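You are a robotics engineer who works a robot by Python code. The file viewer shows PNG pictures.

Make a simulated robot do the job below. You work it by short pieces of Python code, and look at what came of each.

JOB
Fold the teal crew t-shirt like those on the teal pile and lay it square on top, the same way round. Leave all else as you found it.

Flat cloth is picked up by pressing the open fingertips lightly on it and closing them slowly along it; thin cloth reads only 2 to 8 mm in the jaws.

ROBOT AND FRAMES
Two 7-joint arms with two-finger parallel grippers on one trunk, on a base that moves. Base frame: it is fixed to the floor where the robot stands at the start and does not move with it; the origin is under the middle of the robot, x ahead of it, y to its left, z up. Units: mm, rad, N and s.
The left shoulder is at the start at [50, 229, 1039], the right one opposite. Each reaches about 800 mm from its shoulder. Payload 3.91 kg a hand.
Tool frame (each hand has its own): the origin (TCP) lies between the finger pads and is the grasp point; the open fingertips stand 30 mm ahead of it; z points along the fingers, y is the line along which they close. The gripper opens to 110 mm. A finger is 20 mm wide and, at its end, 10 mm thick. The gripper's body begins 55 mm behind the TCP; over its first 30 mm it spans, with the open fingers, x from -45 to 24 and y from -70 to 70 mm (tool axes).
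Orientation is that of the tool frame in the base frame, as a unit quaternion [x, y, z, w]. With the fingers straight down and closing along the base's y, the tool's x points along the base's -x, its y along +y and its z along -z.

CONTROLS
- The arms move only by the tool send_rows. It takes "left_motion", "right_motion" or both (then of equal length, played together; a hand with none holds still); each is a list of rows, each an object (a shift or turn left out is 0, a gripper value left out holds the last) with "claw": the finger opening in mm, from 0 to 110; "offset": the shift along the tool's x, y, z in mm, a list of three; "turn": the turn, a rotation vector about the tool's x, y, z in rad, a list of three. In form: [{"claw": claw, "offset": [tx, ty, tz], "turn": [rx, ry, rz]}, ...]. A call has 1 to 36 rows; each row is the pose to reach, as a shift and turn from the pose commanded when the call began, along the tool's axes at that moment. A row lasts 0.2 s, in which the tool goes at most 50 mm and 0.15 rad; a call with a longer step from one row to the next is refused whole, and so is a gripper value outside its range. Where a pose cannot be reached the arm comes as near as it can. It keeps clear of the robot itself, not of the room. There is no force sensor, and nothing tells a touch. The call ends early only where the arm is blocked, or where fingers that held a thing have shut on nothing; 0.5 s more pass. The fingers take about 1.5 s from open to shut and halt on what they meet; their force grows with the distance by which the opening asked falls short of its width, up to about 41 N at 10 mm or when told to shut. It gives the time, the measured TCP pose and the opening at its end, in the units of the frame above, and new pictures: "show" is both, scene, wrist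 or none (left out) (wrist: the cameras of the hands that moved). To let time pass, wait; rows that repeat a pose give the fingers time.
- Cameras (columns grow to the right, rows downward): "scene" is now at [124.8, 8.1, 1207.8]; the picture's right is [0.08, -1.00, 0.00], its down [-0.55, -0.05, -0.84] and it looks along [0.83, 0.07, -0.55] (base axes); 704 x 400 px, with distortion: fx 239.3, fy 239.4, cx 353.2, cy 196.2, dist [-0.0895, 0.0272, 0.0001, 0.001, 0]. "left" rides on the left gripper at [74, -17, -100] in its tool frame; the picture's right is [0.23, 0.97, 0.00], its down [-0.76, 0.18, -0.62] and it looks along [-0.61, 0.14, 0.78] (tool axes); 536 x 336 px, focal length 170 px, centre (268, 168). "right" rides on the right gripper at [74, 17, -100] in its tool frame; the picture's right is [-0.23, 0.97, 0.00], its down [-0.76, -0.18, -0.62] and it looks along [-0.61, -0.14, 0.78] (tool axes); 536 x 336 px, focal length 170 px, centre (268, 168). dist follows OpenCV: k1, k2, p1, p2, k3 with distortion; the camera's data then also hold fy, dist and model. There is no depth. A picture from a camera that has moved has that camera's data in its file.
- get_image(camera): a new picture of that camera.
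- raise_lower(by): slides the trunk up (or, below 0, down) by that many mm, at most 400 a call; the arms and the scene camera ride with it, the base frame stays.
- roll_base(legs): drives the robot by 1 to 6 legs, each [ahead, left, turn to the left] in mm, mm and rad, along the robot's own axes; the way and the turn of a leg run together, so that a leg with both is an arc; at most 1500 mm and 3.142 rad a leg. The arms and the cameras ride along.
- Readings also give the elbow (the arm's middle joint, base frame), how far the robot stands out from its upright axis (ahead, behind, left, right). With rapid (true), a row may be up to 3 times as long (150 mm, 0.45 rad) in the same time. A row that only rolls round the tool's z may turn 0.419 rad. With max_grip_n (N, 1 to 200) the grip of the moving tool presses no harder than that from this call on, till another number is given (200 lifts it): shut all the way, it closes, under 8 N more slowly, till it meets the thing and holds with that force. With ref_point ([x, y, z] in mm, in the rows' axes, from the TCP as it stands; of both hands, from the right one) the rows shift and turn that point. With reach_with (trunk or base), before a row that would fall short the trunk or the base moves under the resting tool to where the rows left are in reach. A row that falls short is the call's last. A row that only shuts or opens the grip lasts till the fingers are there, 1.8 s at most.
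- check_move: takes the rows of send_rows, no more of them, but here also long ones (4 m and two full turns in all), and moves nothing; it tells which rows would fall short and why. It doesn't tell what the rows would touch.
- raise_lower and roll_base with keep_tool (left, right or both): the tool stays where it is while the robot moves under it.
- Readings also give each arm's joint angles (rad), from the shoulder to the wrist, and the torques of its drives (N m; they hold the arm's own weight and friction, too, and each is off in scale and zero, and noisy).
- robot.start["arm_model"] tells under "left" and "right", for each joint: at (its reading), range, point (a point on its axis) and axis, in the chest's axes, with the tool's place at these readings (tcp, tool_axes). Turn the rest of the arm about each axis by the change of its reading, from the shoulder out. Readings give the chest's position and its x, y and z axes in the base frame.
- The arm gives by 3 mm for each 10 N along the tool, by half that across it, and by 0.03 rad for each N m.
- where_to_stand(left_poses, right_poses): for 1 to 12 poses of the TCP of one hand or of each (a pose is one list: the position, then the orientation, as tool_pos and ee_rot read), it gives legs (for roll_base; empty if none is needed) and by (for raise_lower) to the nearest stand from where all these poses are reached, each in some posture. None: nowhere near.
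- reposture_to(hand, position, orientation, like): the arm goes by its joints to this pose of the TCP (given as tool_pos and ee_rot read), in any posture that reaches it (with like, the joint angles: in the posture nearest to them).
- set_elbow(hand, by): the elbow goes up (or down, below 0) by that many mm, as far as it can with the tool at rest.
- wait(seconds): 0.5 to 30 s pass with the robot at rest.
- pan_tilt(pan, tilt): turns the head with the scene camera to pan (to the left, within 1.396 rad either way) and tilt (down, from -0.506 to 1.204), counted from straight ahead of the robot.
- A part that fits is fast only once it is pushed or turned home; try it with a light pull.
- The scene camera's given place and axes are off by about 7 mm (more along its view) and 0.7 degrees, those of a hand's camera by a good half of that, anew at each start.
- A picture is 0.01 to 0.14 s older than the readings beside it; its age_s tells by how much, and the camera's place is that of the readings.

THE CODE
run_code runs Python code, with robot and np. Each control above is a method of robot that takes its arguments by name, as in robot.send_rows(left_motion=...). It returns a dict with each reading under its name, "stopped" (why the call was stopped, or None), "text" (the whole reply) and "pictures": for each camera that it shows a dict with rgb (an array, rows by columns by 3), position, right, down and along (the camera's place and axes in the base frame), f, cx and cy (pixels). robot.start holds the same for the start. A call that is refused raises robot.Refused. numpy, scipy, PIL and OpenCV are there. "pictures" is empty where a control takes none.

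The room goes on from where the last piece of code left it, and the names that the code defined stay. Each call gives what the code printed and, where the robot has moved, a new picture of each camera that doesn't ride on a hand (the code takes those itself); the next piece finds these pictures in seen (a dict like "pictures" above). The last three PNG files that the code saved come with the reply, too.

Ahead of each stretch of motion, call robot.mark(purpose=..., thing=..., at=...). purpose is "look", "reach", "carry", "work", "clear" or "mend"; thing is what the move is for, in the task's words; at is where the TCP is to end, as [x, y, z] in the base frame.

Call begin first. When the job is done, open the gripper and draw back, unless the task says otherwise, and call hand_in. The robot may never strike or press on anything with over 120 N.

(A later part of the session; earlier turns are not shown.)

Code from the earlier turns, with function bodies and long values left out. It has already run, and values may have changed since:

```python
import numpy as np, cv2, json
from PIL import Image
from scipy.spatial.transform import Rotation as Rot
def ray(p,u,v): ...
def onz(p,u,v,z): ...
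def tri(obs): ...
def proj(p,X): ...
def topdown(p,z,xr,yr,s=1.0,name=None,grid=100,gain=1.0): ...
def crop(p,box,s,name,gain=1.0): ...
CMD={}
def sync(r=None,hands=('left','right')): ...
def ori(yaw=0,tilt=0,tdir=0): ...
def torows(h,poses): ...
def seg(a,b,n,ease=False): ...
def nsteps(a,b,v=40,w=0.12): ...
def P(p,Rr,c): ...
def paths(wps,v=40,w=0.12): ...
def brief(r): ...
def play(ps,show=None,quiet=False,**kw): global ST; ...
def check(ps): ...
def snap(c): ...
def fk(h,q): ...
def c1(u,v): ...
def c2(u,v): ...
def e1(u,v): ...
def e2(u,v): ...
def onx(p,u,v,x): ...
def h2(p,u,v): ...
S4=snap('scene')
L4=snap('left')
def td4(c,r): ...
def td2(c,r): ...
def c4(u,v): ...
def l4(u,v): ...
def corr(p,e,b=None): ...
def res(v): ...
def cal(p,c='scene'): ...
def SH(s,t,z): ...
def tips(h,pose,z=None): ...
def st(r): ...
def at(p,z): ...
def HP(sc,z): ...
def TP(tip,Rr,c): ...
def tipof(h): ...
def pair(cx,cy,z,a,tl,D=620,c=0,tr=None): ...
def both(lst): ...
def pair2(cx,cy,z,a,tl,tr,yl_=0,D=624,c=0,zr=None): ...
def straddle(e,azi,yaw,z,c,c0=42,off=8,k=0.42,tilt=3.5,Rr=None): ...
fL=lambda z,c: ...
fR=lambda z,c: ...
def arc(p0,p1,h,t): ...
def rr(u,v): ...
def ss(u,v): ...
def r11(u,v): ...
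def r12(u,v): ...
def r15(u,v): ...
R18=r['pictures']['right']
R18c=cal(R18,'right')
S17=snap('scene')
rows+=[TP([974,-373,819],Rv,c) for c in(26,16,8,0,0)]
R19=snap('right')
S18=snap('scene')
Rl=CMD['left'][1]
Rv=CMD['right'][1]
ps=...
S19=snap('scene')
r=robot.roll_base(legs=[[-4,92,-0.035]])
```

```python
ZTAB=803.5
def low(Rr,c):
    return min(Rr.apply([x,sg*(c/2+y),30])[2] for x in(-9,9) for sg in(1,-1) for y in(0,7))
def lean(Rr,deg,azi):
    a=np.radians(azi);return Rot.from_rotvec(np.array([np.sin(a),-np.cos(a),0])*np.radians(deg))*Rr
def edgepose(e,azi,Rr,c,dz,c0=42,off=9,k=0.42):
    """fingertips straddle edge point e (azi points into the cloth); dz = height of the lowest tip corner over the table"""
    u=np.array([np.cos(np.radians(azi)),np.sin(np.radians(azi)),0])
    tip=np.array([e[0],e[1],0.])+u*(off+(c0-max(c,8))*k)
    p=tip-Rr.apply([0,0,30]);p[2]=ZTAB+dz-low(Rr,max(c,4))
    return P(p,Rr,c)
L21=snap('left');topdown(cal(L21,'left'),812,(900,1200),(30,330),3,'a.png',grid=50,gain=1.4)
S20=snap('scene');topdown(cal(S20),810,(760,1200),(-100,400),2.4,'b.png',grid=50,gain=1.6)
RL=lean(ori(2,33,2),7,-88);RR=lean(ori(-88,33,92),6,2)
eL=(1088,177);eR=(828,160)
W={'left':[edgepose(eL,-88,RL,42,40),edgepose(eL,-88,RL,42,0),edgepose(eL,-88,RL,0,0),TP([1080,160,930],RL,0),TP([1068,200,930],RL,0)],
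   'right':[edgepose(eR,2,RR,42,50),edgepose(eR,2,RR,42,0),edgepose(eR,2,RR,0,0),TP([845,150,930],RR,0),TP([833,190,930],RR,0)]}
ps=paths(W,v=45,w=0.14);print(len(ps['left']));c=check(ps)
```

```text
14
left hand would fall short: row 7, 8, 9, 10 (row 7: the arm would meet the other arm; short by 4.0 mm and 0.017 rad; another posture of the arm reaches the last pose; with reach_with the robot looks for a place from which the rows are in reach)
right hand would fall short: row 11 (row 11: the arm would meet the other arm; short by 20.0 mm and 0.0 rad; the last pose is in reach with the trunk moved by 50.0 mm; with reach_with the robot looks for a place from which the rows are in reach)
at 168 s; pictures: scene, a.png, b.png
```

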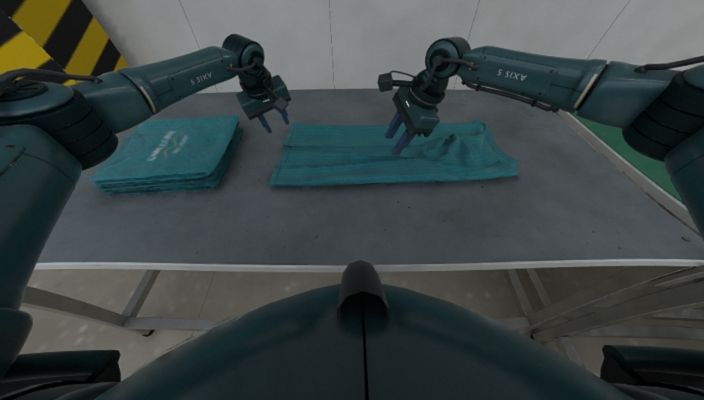

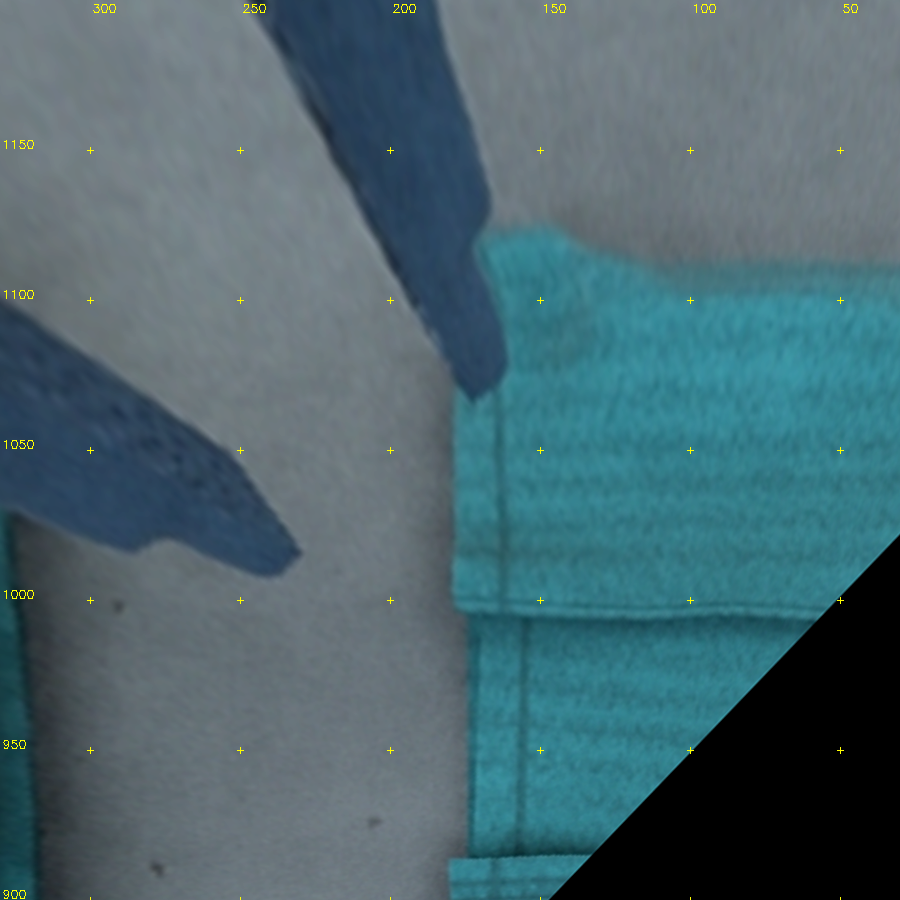

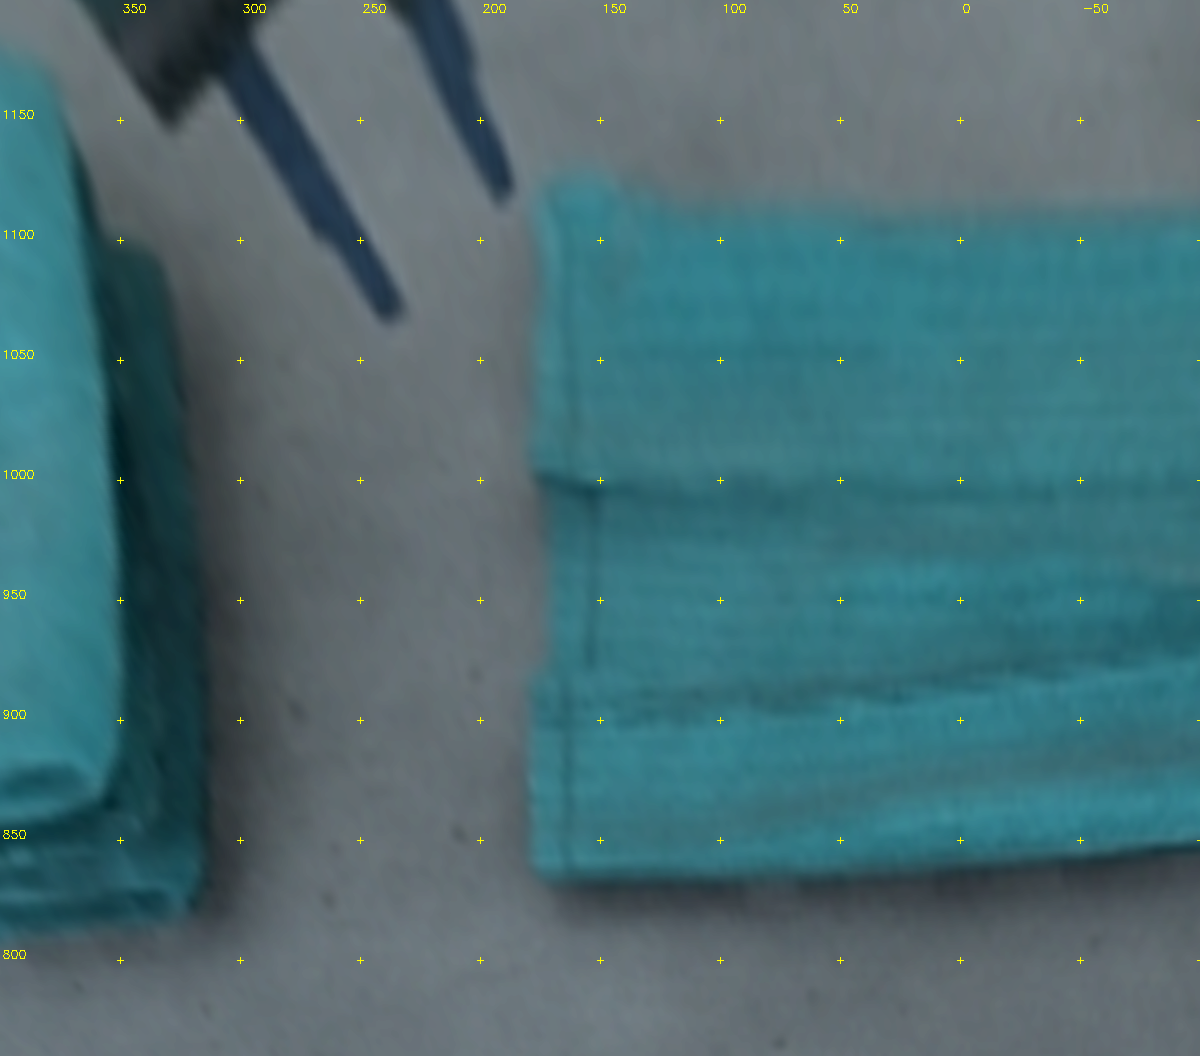

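```python
def shift(W,d): return {h:[P(p+np.array(d,float),Rr,c) for p,Rr,c in W[h]] for h in W}
def chk(W,d=(0,0,0),v=45):
    ps=paths(shift(W,d),v=v,w=0.14)
    if len(ps['left'])>36: ps=shift(W,d)
    return robot.check_move(**{h+'_motion':torows(h,ps[h]) for h in ps})['text']
eL=(1088,176);eR=(831,160)
for dy,tr,tl in[(0,42,33),(0,48,33),(-50,35,34),(-50,42,34),(-90,35,36),(-90,28,36)]:
    RL=lean(ori(2,tl,2),7,-88);RR=lean(ori(-88,tr,92),6,2)
    W={'left':[edgepose(eL,-88,RL,42,40),edgepose(eL,-88,RL,42,0),edgepose(eL,-88,RL,0,0),TP([1080,160,920],RL,0),TP([1068,175,920],RL,0)],
       'right':[edgepose(eR,2,RR,42,50),edgepose(eR,2,RR,42,0),edgepose(eR,2,RR,0,0),TP([847,150,920],RR,0),TP([835,155,920],RR,0)]}
    print(dy,tr,tl,chk(W,(0,dy,0)))
```

```text
0 42 33 left hand would fall short: row 9, 10 (row 9: joint 7 at its end (1 is at the shoulder); short by 19.0 mm and 0.0 rad; another posture of the arm reaches the last pose; with reach_with the robot looks for a place from which the rows are in reach)
0 48 33 left hand would fall short: row 9, 10 (row 9: joint 7 at its end (1 is at the shoulder); short by 19.0 mm and 0.0 rad; another posture of the arm reaches the last pose; with reach_with the robot looks for a place from which the rows are in reach)
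-50 35 34 left hand would fall short: row 8, 9 (row 8: the arm is stretched; short by 7.0 mm and 0.0 rad; another posture of the arm reaches the last pose; with reach_with the robot looks for a place from which the rows are in reach)
-50 42 34 left hand would fall short: row 9 (row 9: joint 4, 7 at its end (1 is at the shoulder); short by 15.0 mm and 0.0 rad; another posture of the arm reaches the last pose; with reach_with the robot looks for a place from which the rows are in reach)
-90 35 36 left hand would fall short: row 8 (row 8: the arm is stretched; short by 13.0 mm and 0.0 rad; another posture of the arm reaches the last pose; with reach_with the robot looks for a place from which the rows are in reach)
-90 28 36 left hand would fall short: row 6, 7, 8 (row 6: the arm would meet the other arm; short by 11.0 mm and 0.0 rad; another posture of the arm reaches the last pose; with reach_with the robot looks for a place from which the rows are in reach)
right hand would fall short: row 6, 8, 9, 10 (row 6: the arm would meet the other arm; short by 18.0 mm and 0.0 rad; another posture of the arm reaches the last pose; with reach_with the robot looks for a place from which the rows are in reach)
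at 168 s; pictures: scene
```

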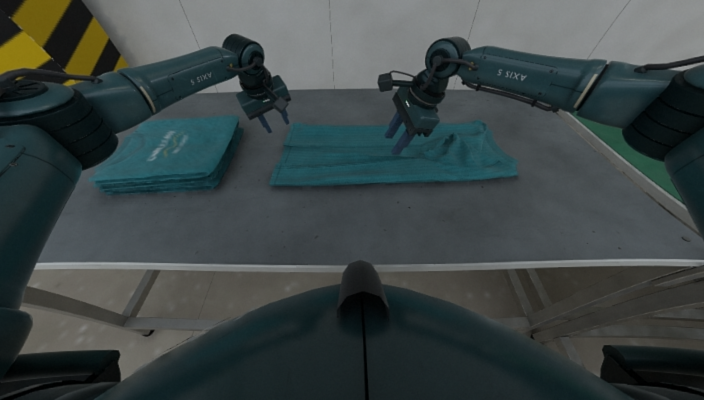

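```python
for tr,tl,yw,ex in[(42,36,6,1086),(42,38,8,1086),(44,38,10,1086),(42,40,10,1088)]:
    eL=(ex,176)
    RL=lean(ori(yw,tl,yw),7,yw-90);RR=lean(ori(-88,tr,92),6,2)
    W={'left':[edgepose(eL,yw-90,RL,42,40),edgepose(eL,yw-90,RL,42,-2),edgepose(eL,yw-90,RL,0,-2),TP([1082,160,920],RL,0),TP([1068,175,920],RL,0)],
       'right':[edgepose(eR,2,RR,42,50),edgepose(eR,2,RR,42,0),edgepose(eR,2,RR,0,0),TP([847,150,920],RR,0),TP([835,155,920],RR,0)]}
    print(tr,tl,yw,chk(W))
```

```text
42 36 6 every row is in reach
42 38 8 every row is in reach
44 38 10 every row is in reach
42 40 10 every row is in reach
at 168 s; pictures: scene
```

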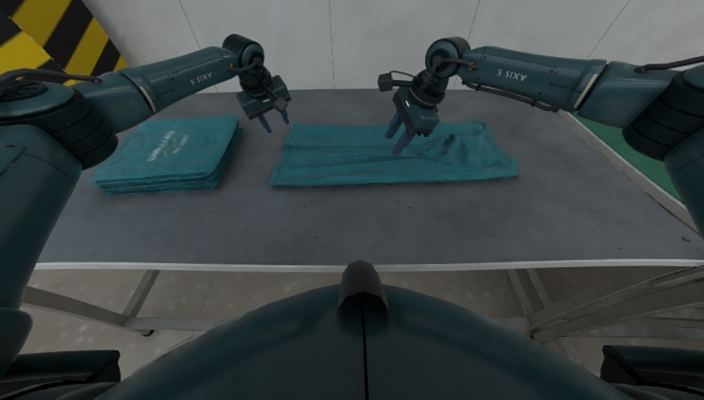

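```python
eL=(1089,176);eR=(831,162);yw=6
RL=lean(ori(yw,37,yw),7,yw-90);RR=lean(ori(-88,43,92),6,2)
fL=lambda c,dz: edgepose(eL,yw-90,RL,c,dz)
fR=lambda c,dz: edgepose(eR,2,RR,c,dz)
robot.mark(purpose='reach',thing='hem of the teal crew t-shirt',at=[float(x) for x in fL(42,0)[0].round()])
ps=paths({'left':[fL(42,45),fL(42,12)],'right':[fR(42,50),fR(42,12)]},v=32,w=0.12)
r=play(ps,quiet=True,show='wrist');st(r)
L22,R22=r['pictures']['left'],r['pictures']['right']
for h,p,nm,f in[('left',L22,'a.png',fL),('right',R22,'b.png',fR)]:
    im=cv2.resize(np.clip(p['rgb']*1.4,0,255).astype(np.uint8),None,fx=4,fy=4,interpolation=cv2.INTER_CUBIC)
    for q in tips(h,f(42,0)): cv2.polylines(im,[((proj(cal(p,h),q)+.5)*4).astype(np.int32)],True,(255,0,0),1)
    Image.fromarray(im[160:900,500:1650]).save(nm)
```

```text
left cmd [1071.7  168.1  848.1] is [1071.6, 168.4, 847.9] 41.7 [17.29, -0.15, 1.98, 0.88, -0.19, -0.54, 0.02]
right cmd [838.4 141.8 846.4] is [837.7, 142.1, 845.8] 40.6 [16.99, -0.65, 6.11, 1.07, 0.34, -0.42, 0.12]
at 171 s; pictures: scene, a.png, b.png
```

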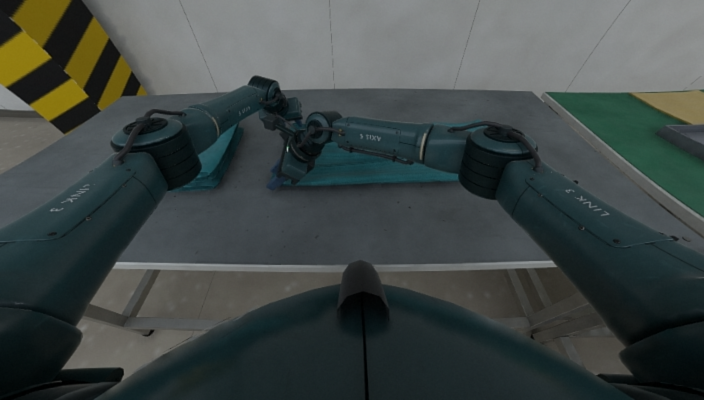

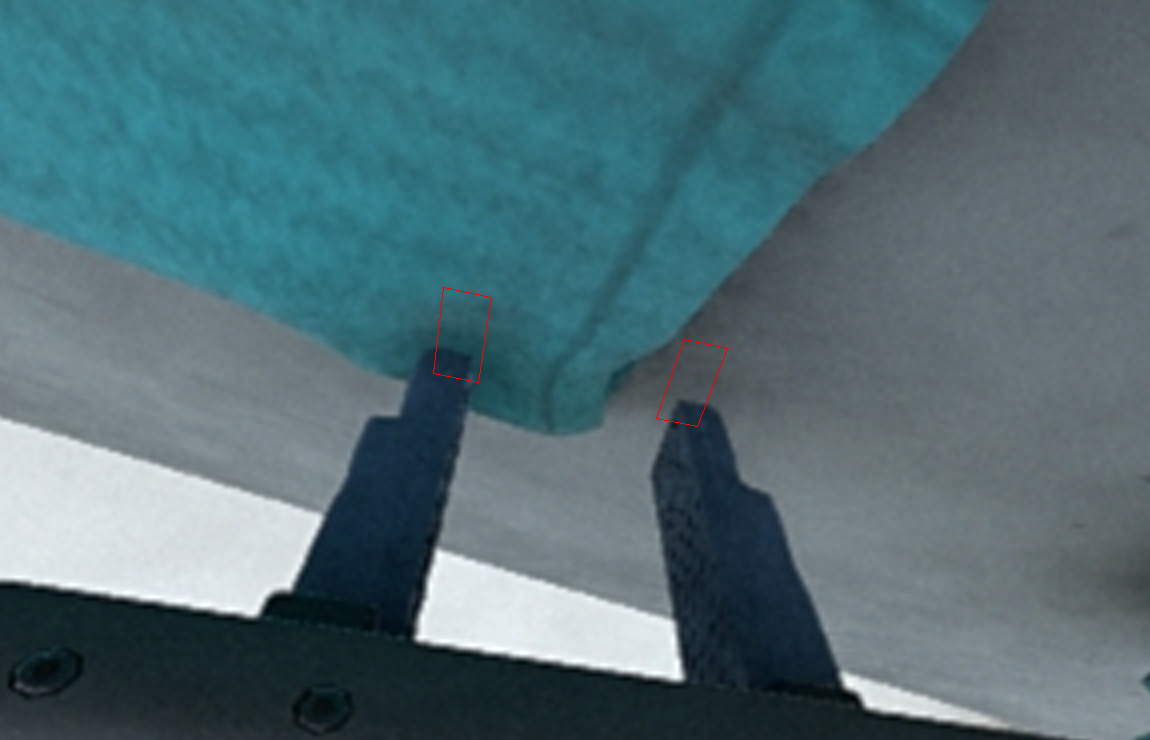

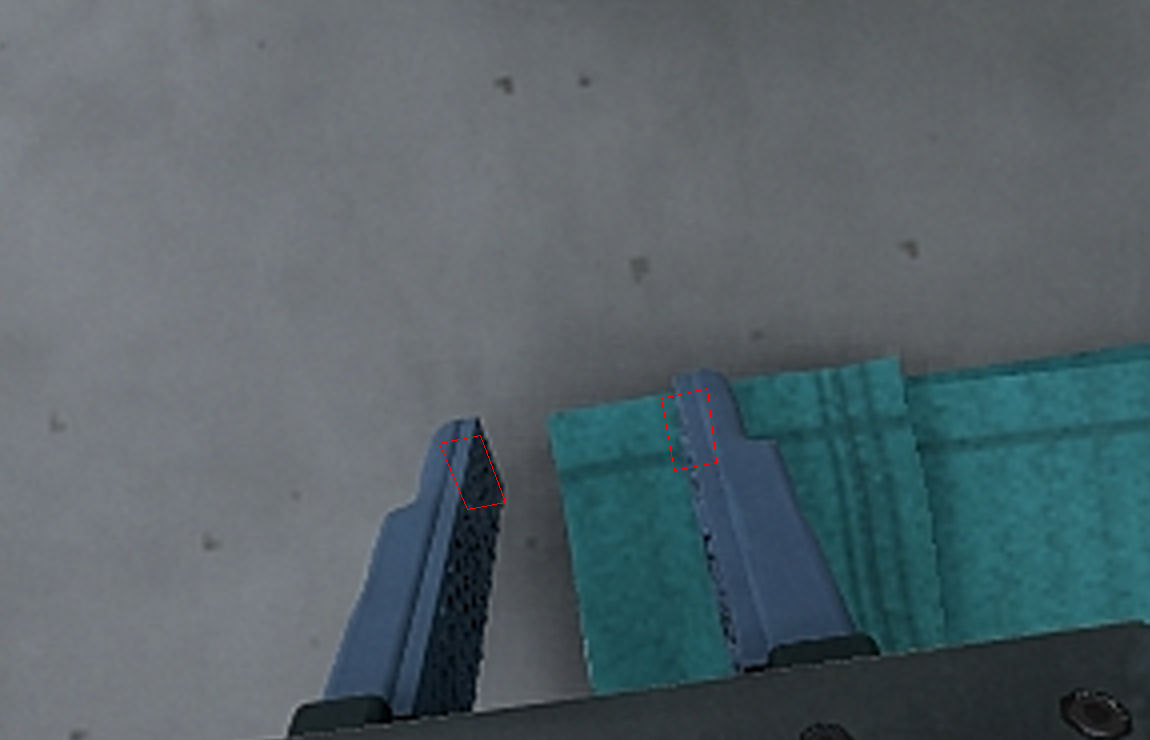

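```python
r=play({'left':[fL(42,4),fL(42,-2.5)],'right':[fR(42,4),fR(42,-2.5)]},quiet=True);st(r)
cl=[37,33,29,25,21,17,13,8,0,0]
r=play({'left':[fL(c,-2) for c in cl],'right':[fR(c,-2) for c in cl]},quiet=True,show='wrist');st(r)
crop(r['pictures']['left'],(170,50,370,200),5,'a.png',1.4);crop(r['pictures']['right'],(170,60,370,210),5,'b.png',1.4)
print(tipof('left'),tipof('right'))
```

```text
left cmd [1071.7  168.1  833.6] is [1071.8, 167.6, 837.8] 41.7 [13.57, -0.43, 1.24, 0.29, -0.05, -0.32, 0.07]
right cmd [838.4 141.8 831.9] is [837.2, 141.9, 833.0] 40.6 [15.16, -0.92, 6.15, 0.3, 0.19, -0.32, 0.06]
left cmd [1073.2  153.9  831.8] is [1073.8, 155.8, 837.8] 4.3 [11.26, -2.26, 1.19, 1.57, 0.41, 0.2, 0.03]
right cmd [852.7 142.3 830.4] is [850.8, 142.4, 833.7] 3.5 [13.97, -1.31, 4.2, 0.4, -0.06, -0.16, 0.02]
[1090.21603885  152.91530869  809.55815196] [854.16061983 161.44395853 809.99981142]
at 175 s; pictures: scene, a.png, b.png
```

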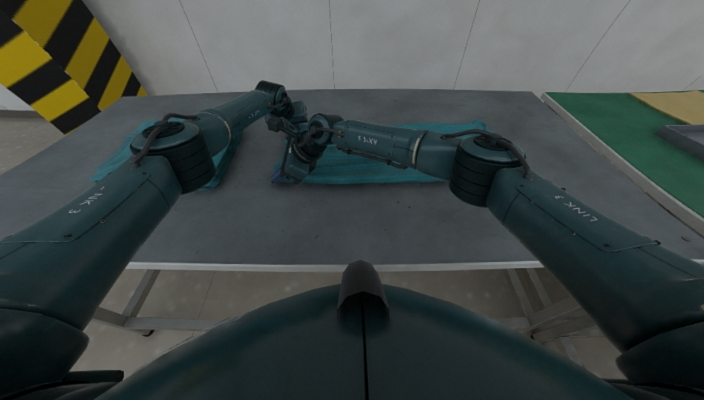

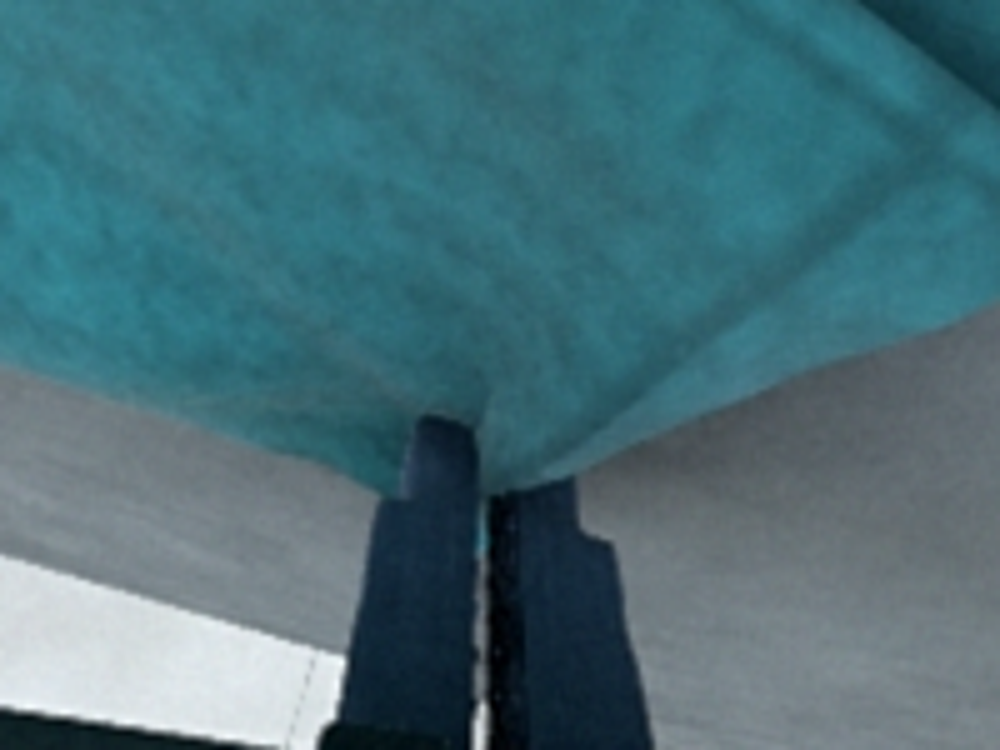

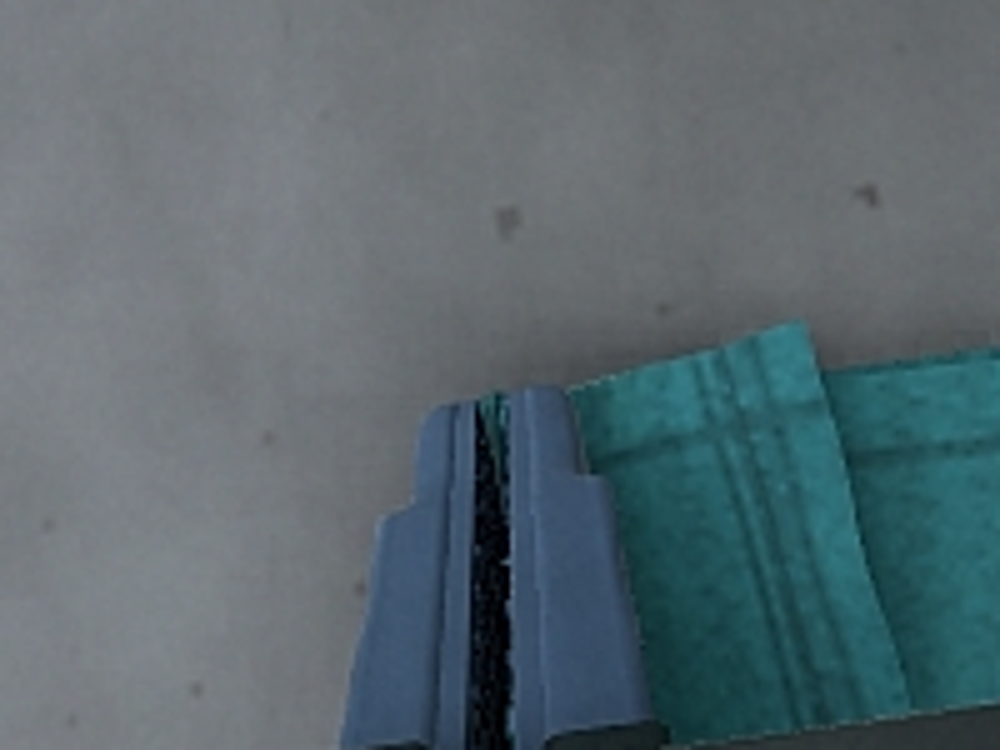

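```python
robot.mark(purpose='carry',thing='teal crew t-shirt',at=[1042,625,895])
W={'left':[TP([1090,160,850],RL,0),TP([1087,196,935],RL,0)],'right':[TP([853,165,850],RR,0),TP([850,190,935],RR,0)]}
ps=paths(W,v=22);c=check(ps)
if 'every row' in c['text']:
    r=play(ps,quiet=True,show='wrist');st(r)
    crop(r['pictures']['left'],(0,0,536,336),2,'a.png',1.3);crop(r['pictures']['right'],(0,0,536,336),2,'b.png',1.3)
    if min(r['left_opening'],r['right_opening'])>2:
        r=robot.roll_base(legs=[[-2,230,0]]);ST=r;sync(r);brief(r)
        crop(snap('left'),(0,0,536,336),2,'a.png',1.3);crop(snap('right'),(0,0,536,336),2,'b.png',1.3)
        S21=snap('scene');topdown(cal(S21),810,(700,1250),(-400,750),1.2,'td.png',grid=50,gain=1.6);
```

```text
every row is in reach
left cmd [1070.   196.9  957.2] is [1069.8, 197.6, 957.5] 4.3 [17.36, -0.48, 2.76, 0.01, -0.17, -0.55, 0.06]
right cmd [848.5 170.8 955.4] is [848.2, 171.2, 955.5] 3.5 [16.32, 0.15, 6.27, 0.61, 0.48, -0.52, 0.01]
stopped None
time_s 180.1
left_tool_pos [1061.6, 425.4, 957.2]
left_ee_rot [-0.066, 0.945, -0.042, 0.318]
left_opening 4.3
left_joint angles [1.604, 0.311, -1.585, 0.586, -1.688, 0.955, -2.714]
left_elbow [650.0, 485.9, 1099.9]
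right_tool_pos [839.6, 399.8, 955.3]
right_ee_rot [0.633, 0.68, 0.291, -0.229]
right_opening 3.5
right_joint angles [1.552, -0.141, -1.522, 0.901, -1.258, 0.916, -0.691]
right_elbow [668.1, 15.9, 1085.9]
robot x, y, heading [308.2, 173.0, 0.029]
chest position [308.8, 170.8, 1090.6]
stands out [780.0, 300.0, 360.0, 300.0]
at 180 s; pictures: scene, a.png, b.png, td.png
```

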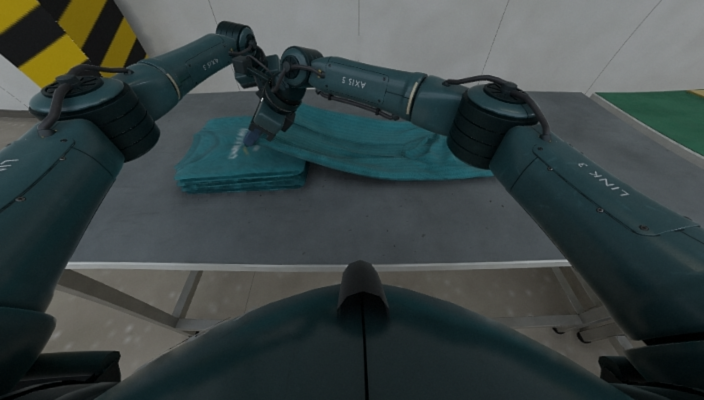

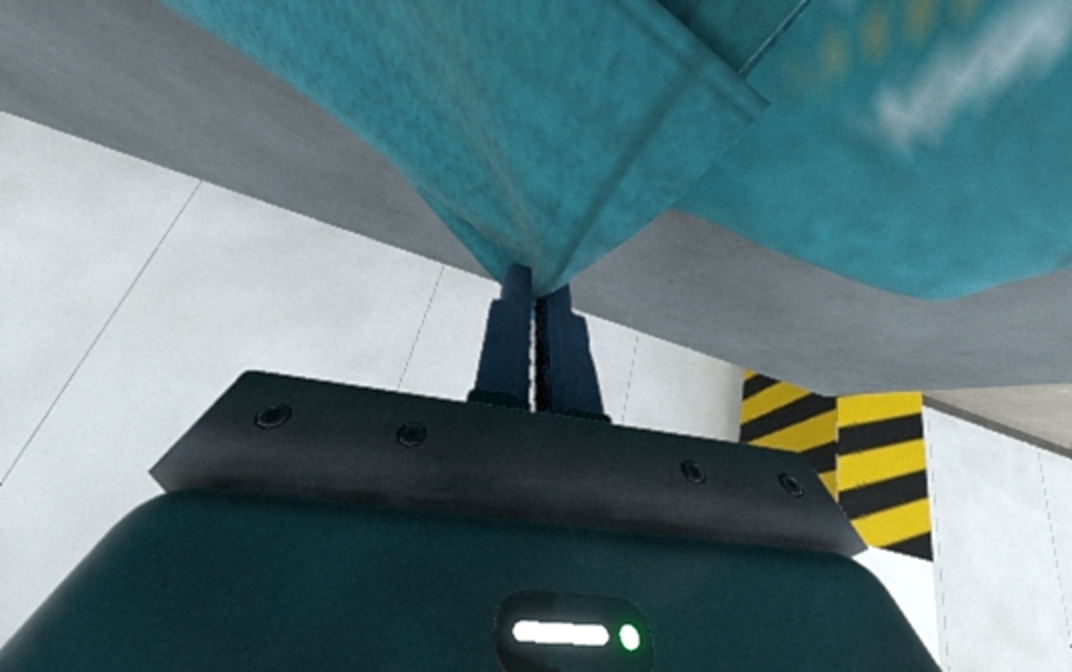

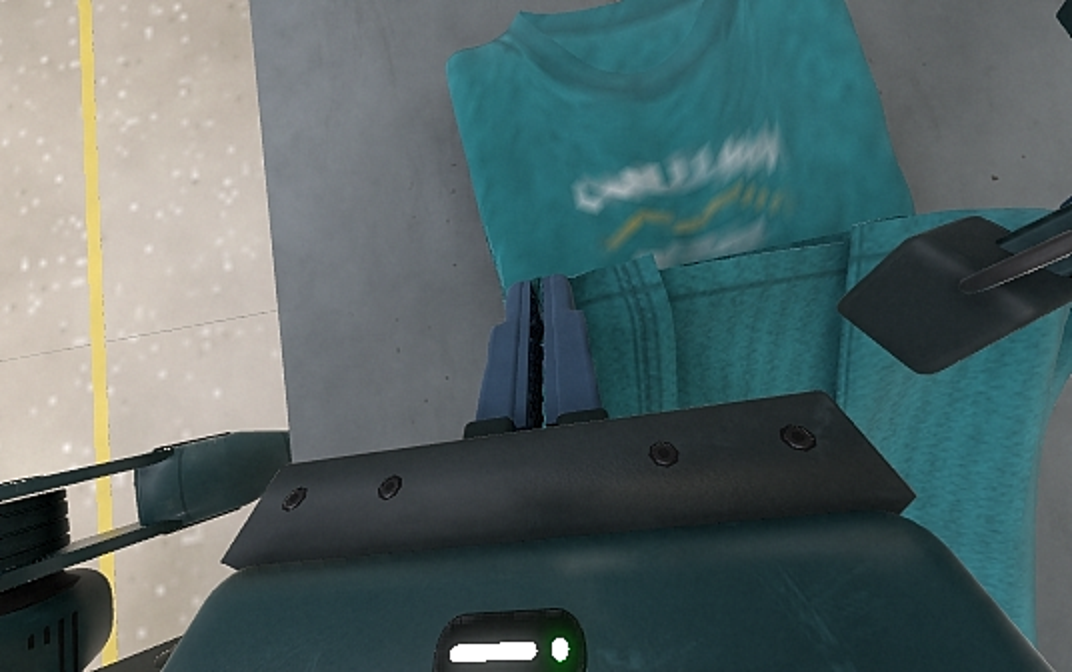

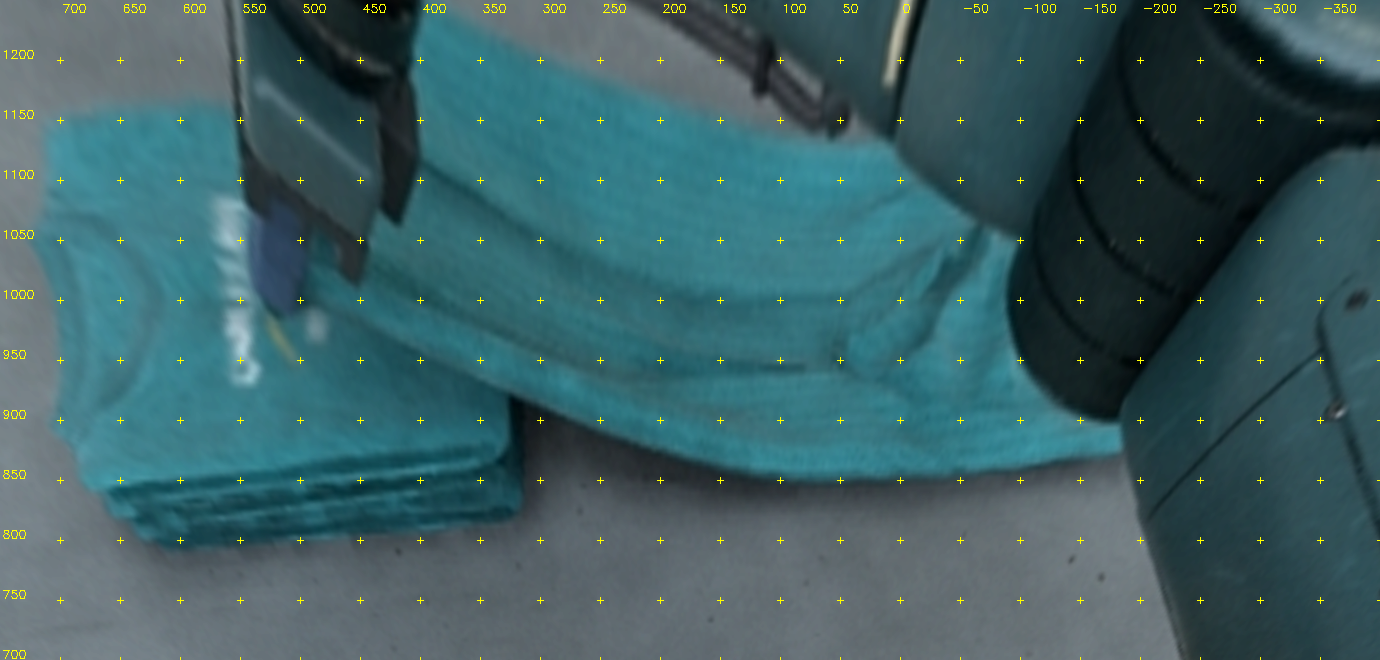

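```python
R23=snap('right');R23c=cal(R23,'right');S21c=cal(S21)
print('near collar corner',tri([h2(R23c,448,60),(cal(S4),*c4(48,606)[1:]),(cal(L4,'left'),*l4(1176,340)[1:])]))
print('C',tri([h2(R23c,574,190),(cal(S4),*c4(505,452)[1:]),(cal(L4,'left'),*l4(735,440)[1:])]))
topdown(R23c,857,(760,1150),(400,700),3,'c.png',grid=50,gain=1.4)
r=robot.roll_base(legs=[[-5,168,0.003]]);ST=r;sync(r);brief(r);print(tipof('left'),tipof('right'))
R24=snap('right');R24c=cal(R24,'right');crop(R24,(0,0,536,336),2,'b.png',1.3)
S22=snap('scene');topdown(cal(S22),857,(700,1250),(-100,750),1.5,'td.png',grid=50,gain=1.6);
```

```text
near collar corner (array([799.87948348, 621.07313606, 857.62610071]), [3.4, 1.8, 2.5])
C (array([873.57940102, 506.71749915, 860.83543838]), [1.8, 1.4, 0.4])
stopped None
time_s 182.6
left_tool_pos [1051.7, 592.6, 957.2]
left_ee_rot [-0.066, 0.945, -0.042, 0.318]
left_opening 4.3
left_joint angles [1.604, 0.311, -1.585, 0.586, -1.688, 0.955, -2.716]
left_elbow [639.9, 653.1, 1099.9]
right_tool_pos [829.6, 567.0, 955.0]
right_ee_rot [0.633, 0.68, 0.291, -0.229]
right_opening 3.5
right_joint angles [1.552, -0.141, -1.522, 0.901, -1.258, 0.916, -0.691]
right_elbow [657.9, 183.0, 1086.0]
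robot x, y, heading [300.1, 339.1, 0.026]
chest position [298.9, 338.2, 1090.5]
stands out [780.0, 300.0, 360.0, 300.0]
[1068.67922459  591.55296965  934.96017851] [831.19471152 586.19482189 934.67721211]
at 183 s; pictures: scene, c.png, b.png, td.png
```

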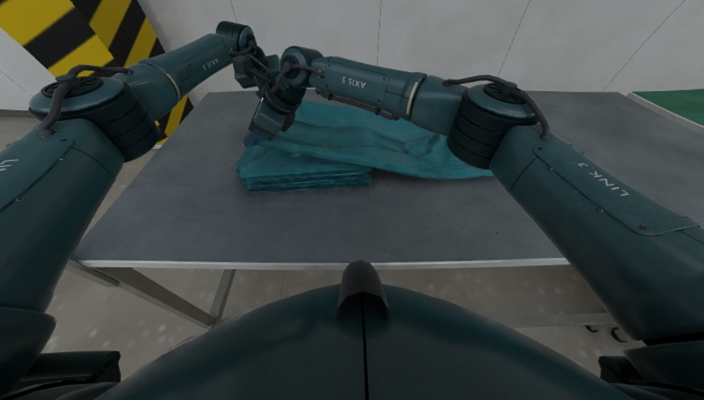

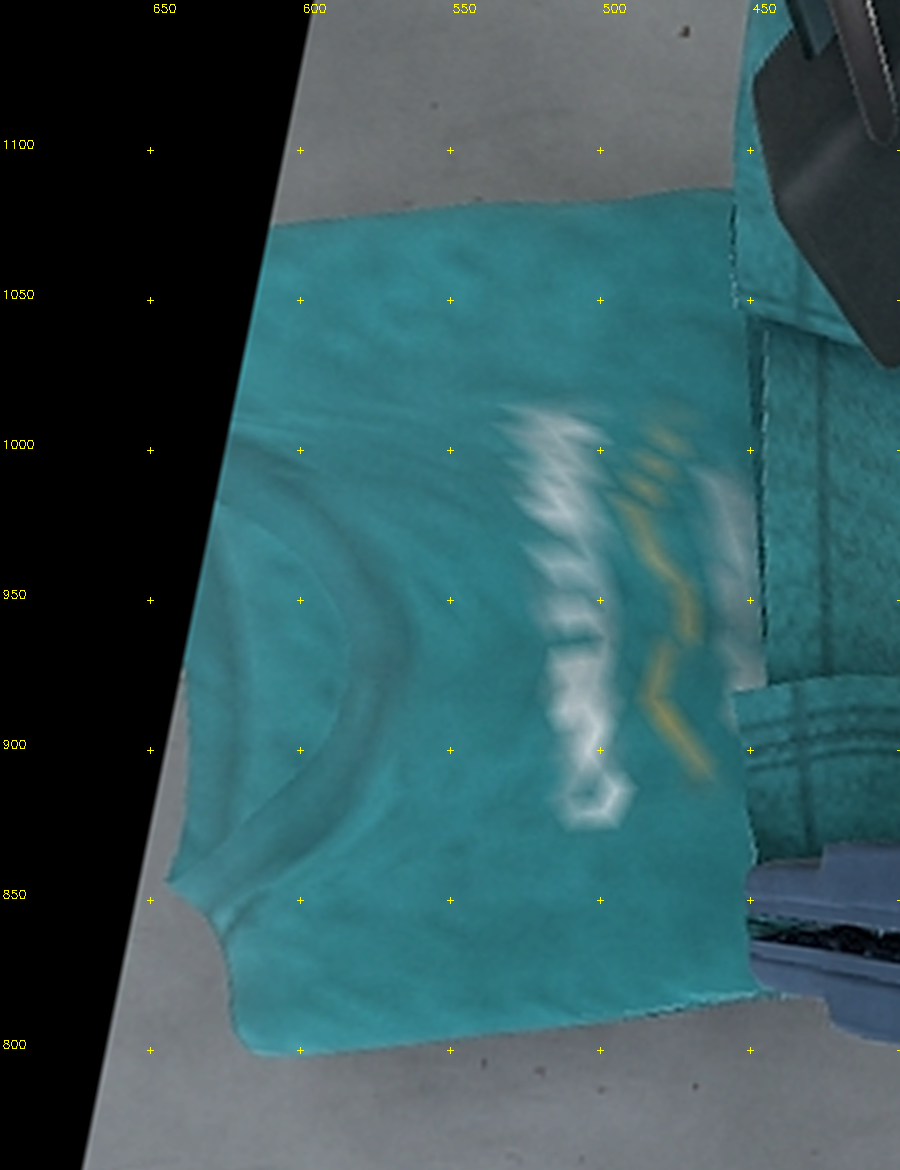

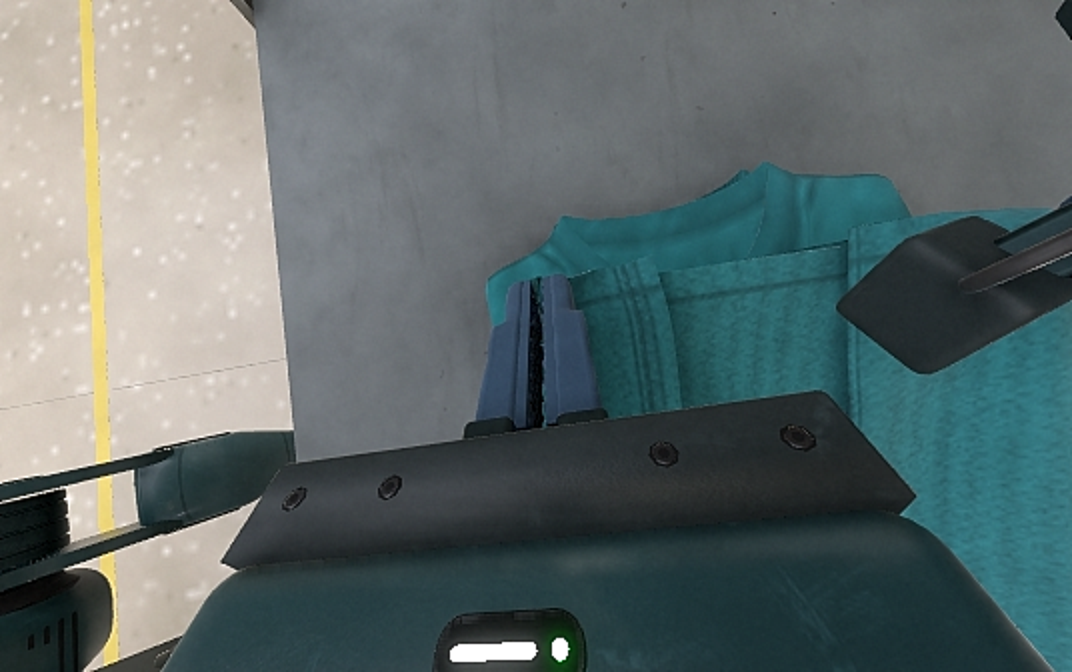

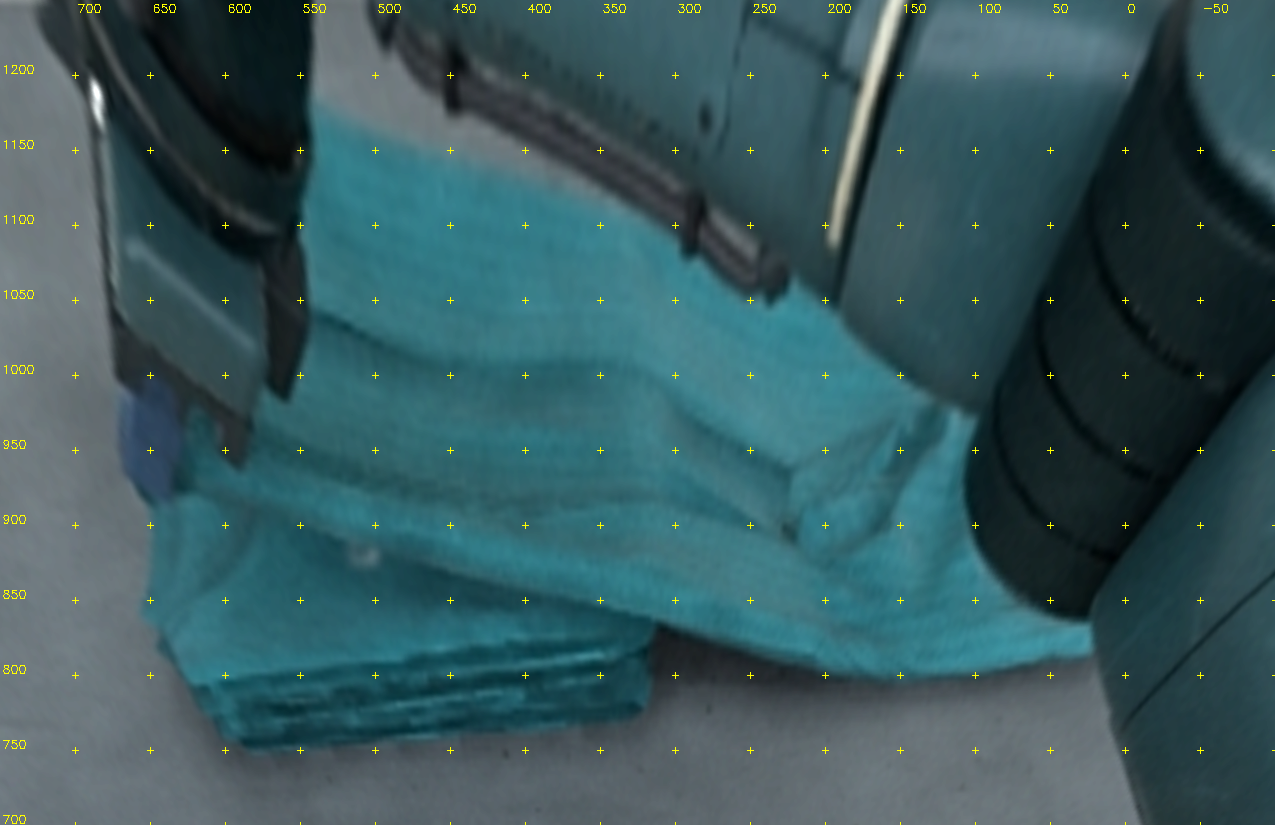

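```python
print([onz(*h2(R24c,u,w),858).round() for u,w in[(886,177),(488,280),(563,216),(766,163)]])
W={'left':[TP([1062,612,905],RL,0),TP([1057,623,875],RL,0)],'right':[TP([826,600,905],RR,0),TP([821,607,874],RR,0)]}
ps=paths(W,v=14);c=check(ps)
if 'every row' in c['text']:
    r=play(ps,quiet=True,show='wrist');st(r)
    L25,R25=r['pictures']['left'],r['pictures']['right']
    crop(L25,(0,0,536,336),2,'a.png',1.3);crop(R25,(0,0,536,336),2,'b.png',1.3)
    S22=snap('scene');topdown(cal(S22),862,(700,1250),(-100,750),1.5,'td.png',grid=50,gain=1.6);
```

```text
[array([1064.,  650.,  858.]), array([799., 621., 858.]), array([855., 657., 858.]), array([992., 672., 858.])]
every row is in reach
left cmd [1040.   623.9  897.2] is [1040.2, 623.9, 900.4] 4.3 [13.34, 1.46, 2.26, -0.25, -0.26, -0.06, -0.08]
right cmd [819.5 587.8 894.4] is [819.0, 588.2, 895.0] 3.5 [15.76, -1.37, 5.56, 0.63, 0.35, -0.38, 0.03]
at 185 s; pictures: scene, a.png, b.png, td.png
```

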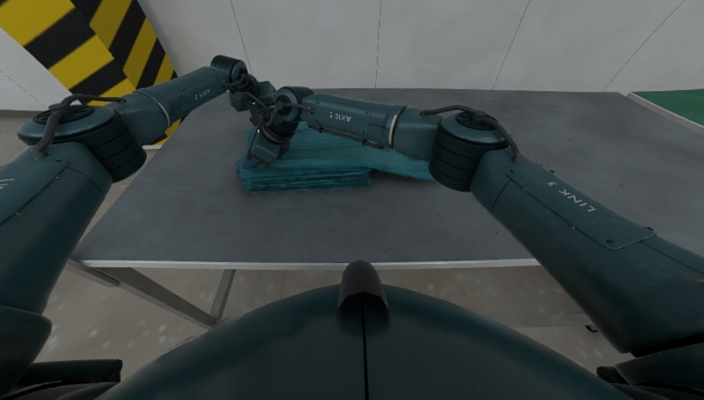

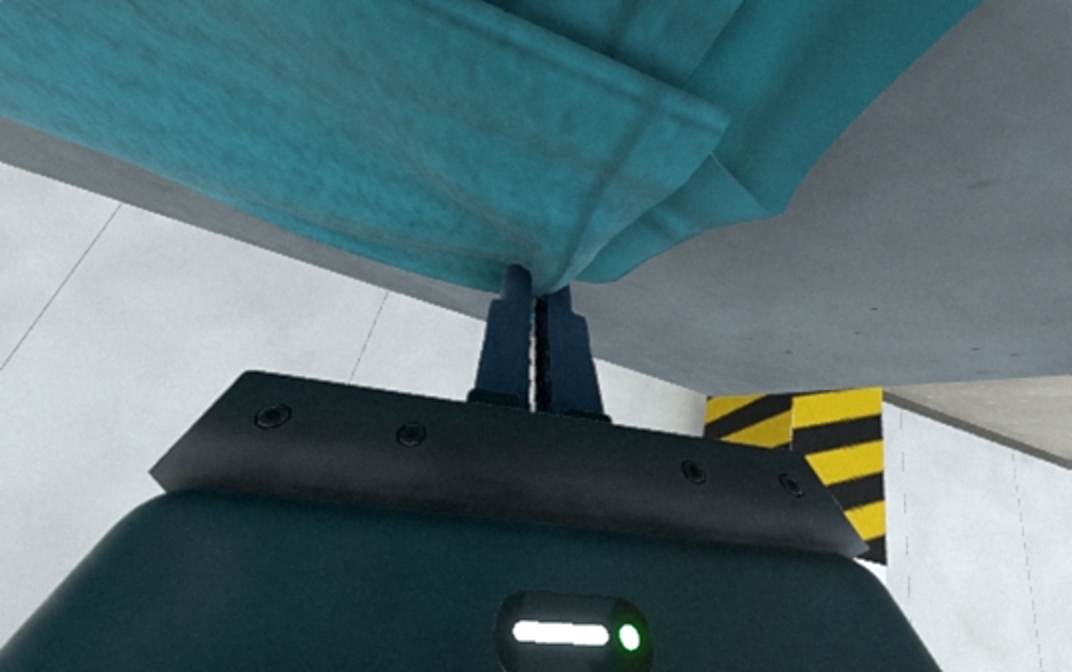

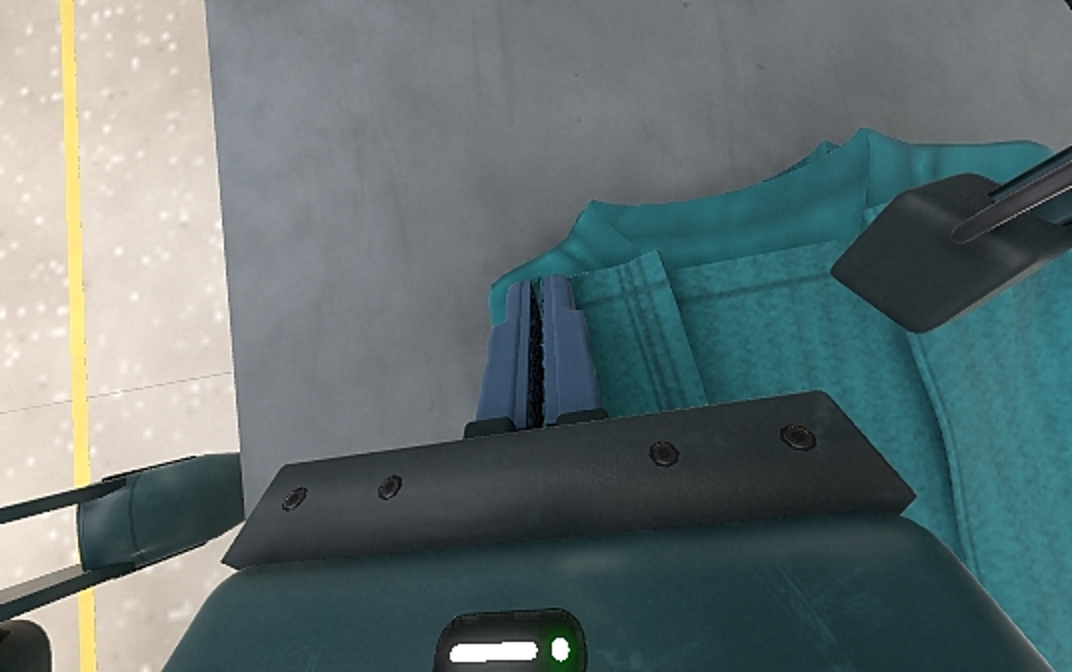

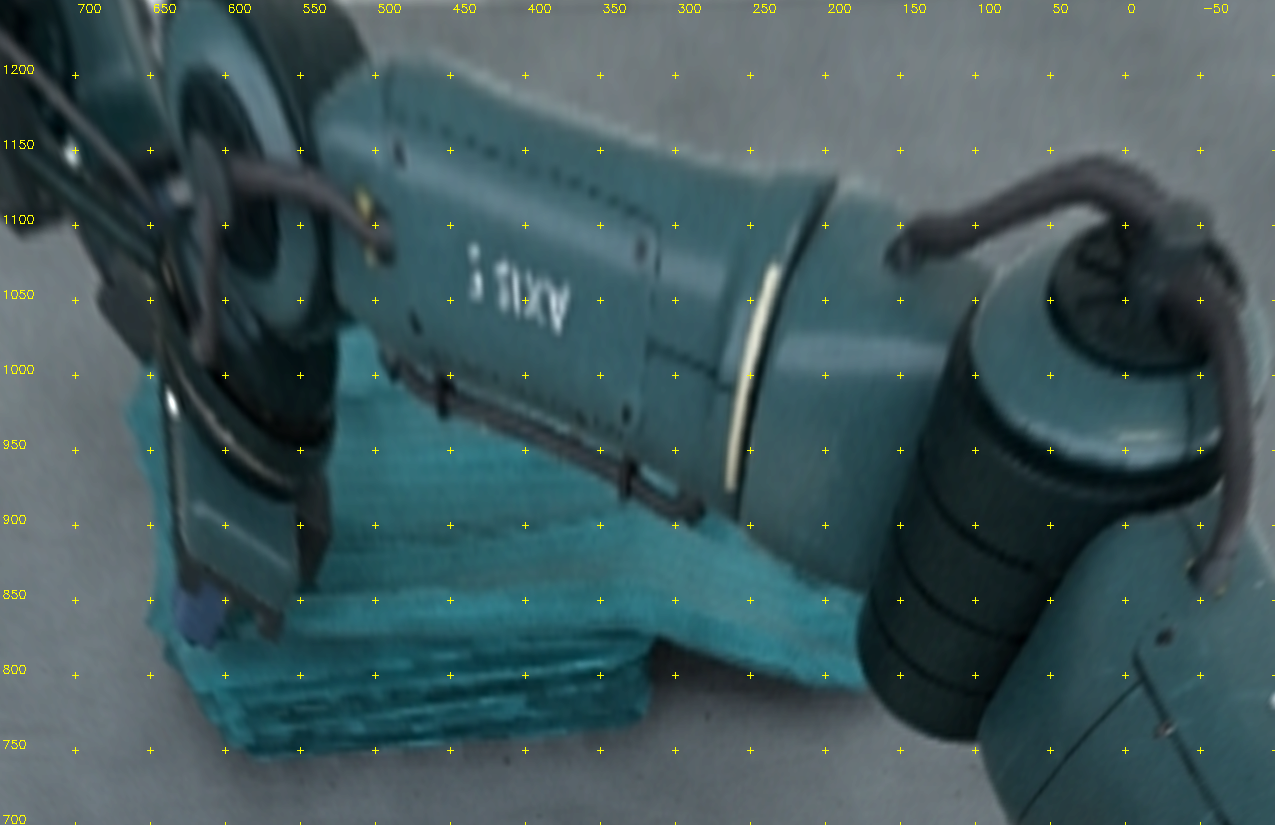

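```python
robot.mark(purpose='clear',thing='teal crew t-shirt',at=[1000,600,980])
ps={'left':[TP([1057,624,880],RL,0),TP([1057,626,881],RL,14),TP([1057,629,882],RL,26),TP([1057,641,883],RL,26),TP([1057,654,886],RL,26),TP([1054,660,910],RL,30)],
    'right':[TP([820,608,876],RR,0),TP([819,608,877],RR,14),TP([817,608,878],RR,26),TP([805,608,879],RR,26),TP([792,608,882],RR,26),TP([788,602,908],RR,30)]}
c=check(ps)
r=play(ps,quiet=True);st(r)
robot.mark(purpose='reach',thing='collar end of the teal crew t-shirt',at=[865,-25,835])
r=play(paths({'left':[TP([985,690,965],ori(8,25,5),42)],'right':[TP([830,490,965],ori(-20,20,20),42)]},v=35,w=0.13),quiet=True,show='wrist');st(r)
L26,R26=r['pictures']['left'],r['pictures']['right']
crop(L26,(0,0,536,336),2,'a.png',1.3);crop(R26,(0,0,536,336),2,'b.png',1.3)
S23=snap('scene');topdown(cal(S23),865,(700,1250),(-100,750),1.5,'td.png',grid=50,gain=1.6);
```

```text
every row is in reach
left cmd [1037.   660.9  932.2] is [1036.8, 661.5, 932.9] 30.0 [16.4, -0.05, 2.94, 1.02, -0.21, -0.65, 0.08]
right cmd [786.5 582.8 928.4] is [786.0, 582.7, 928.5] 29.6 [16.52, 0.03, 6.96, -0.23, 0.19, -0.54, 0.03]
left cmd [973.2 689.  990.4] is [973.1, 689.4, 990.3] 41.7 [14.85, -1.7, 4.47, -0.09, -0.22, -0.41, 0.03]
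right cmd [821.  486.7 991.3] is [821.3, 487.0, 991.6] 43.3 [16.06, 2.73, 6.14, -1.28, -0.18, -0.15, 0.11]
at 190 s; pictures: scene, a.png, b.png, td.png
```

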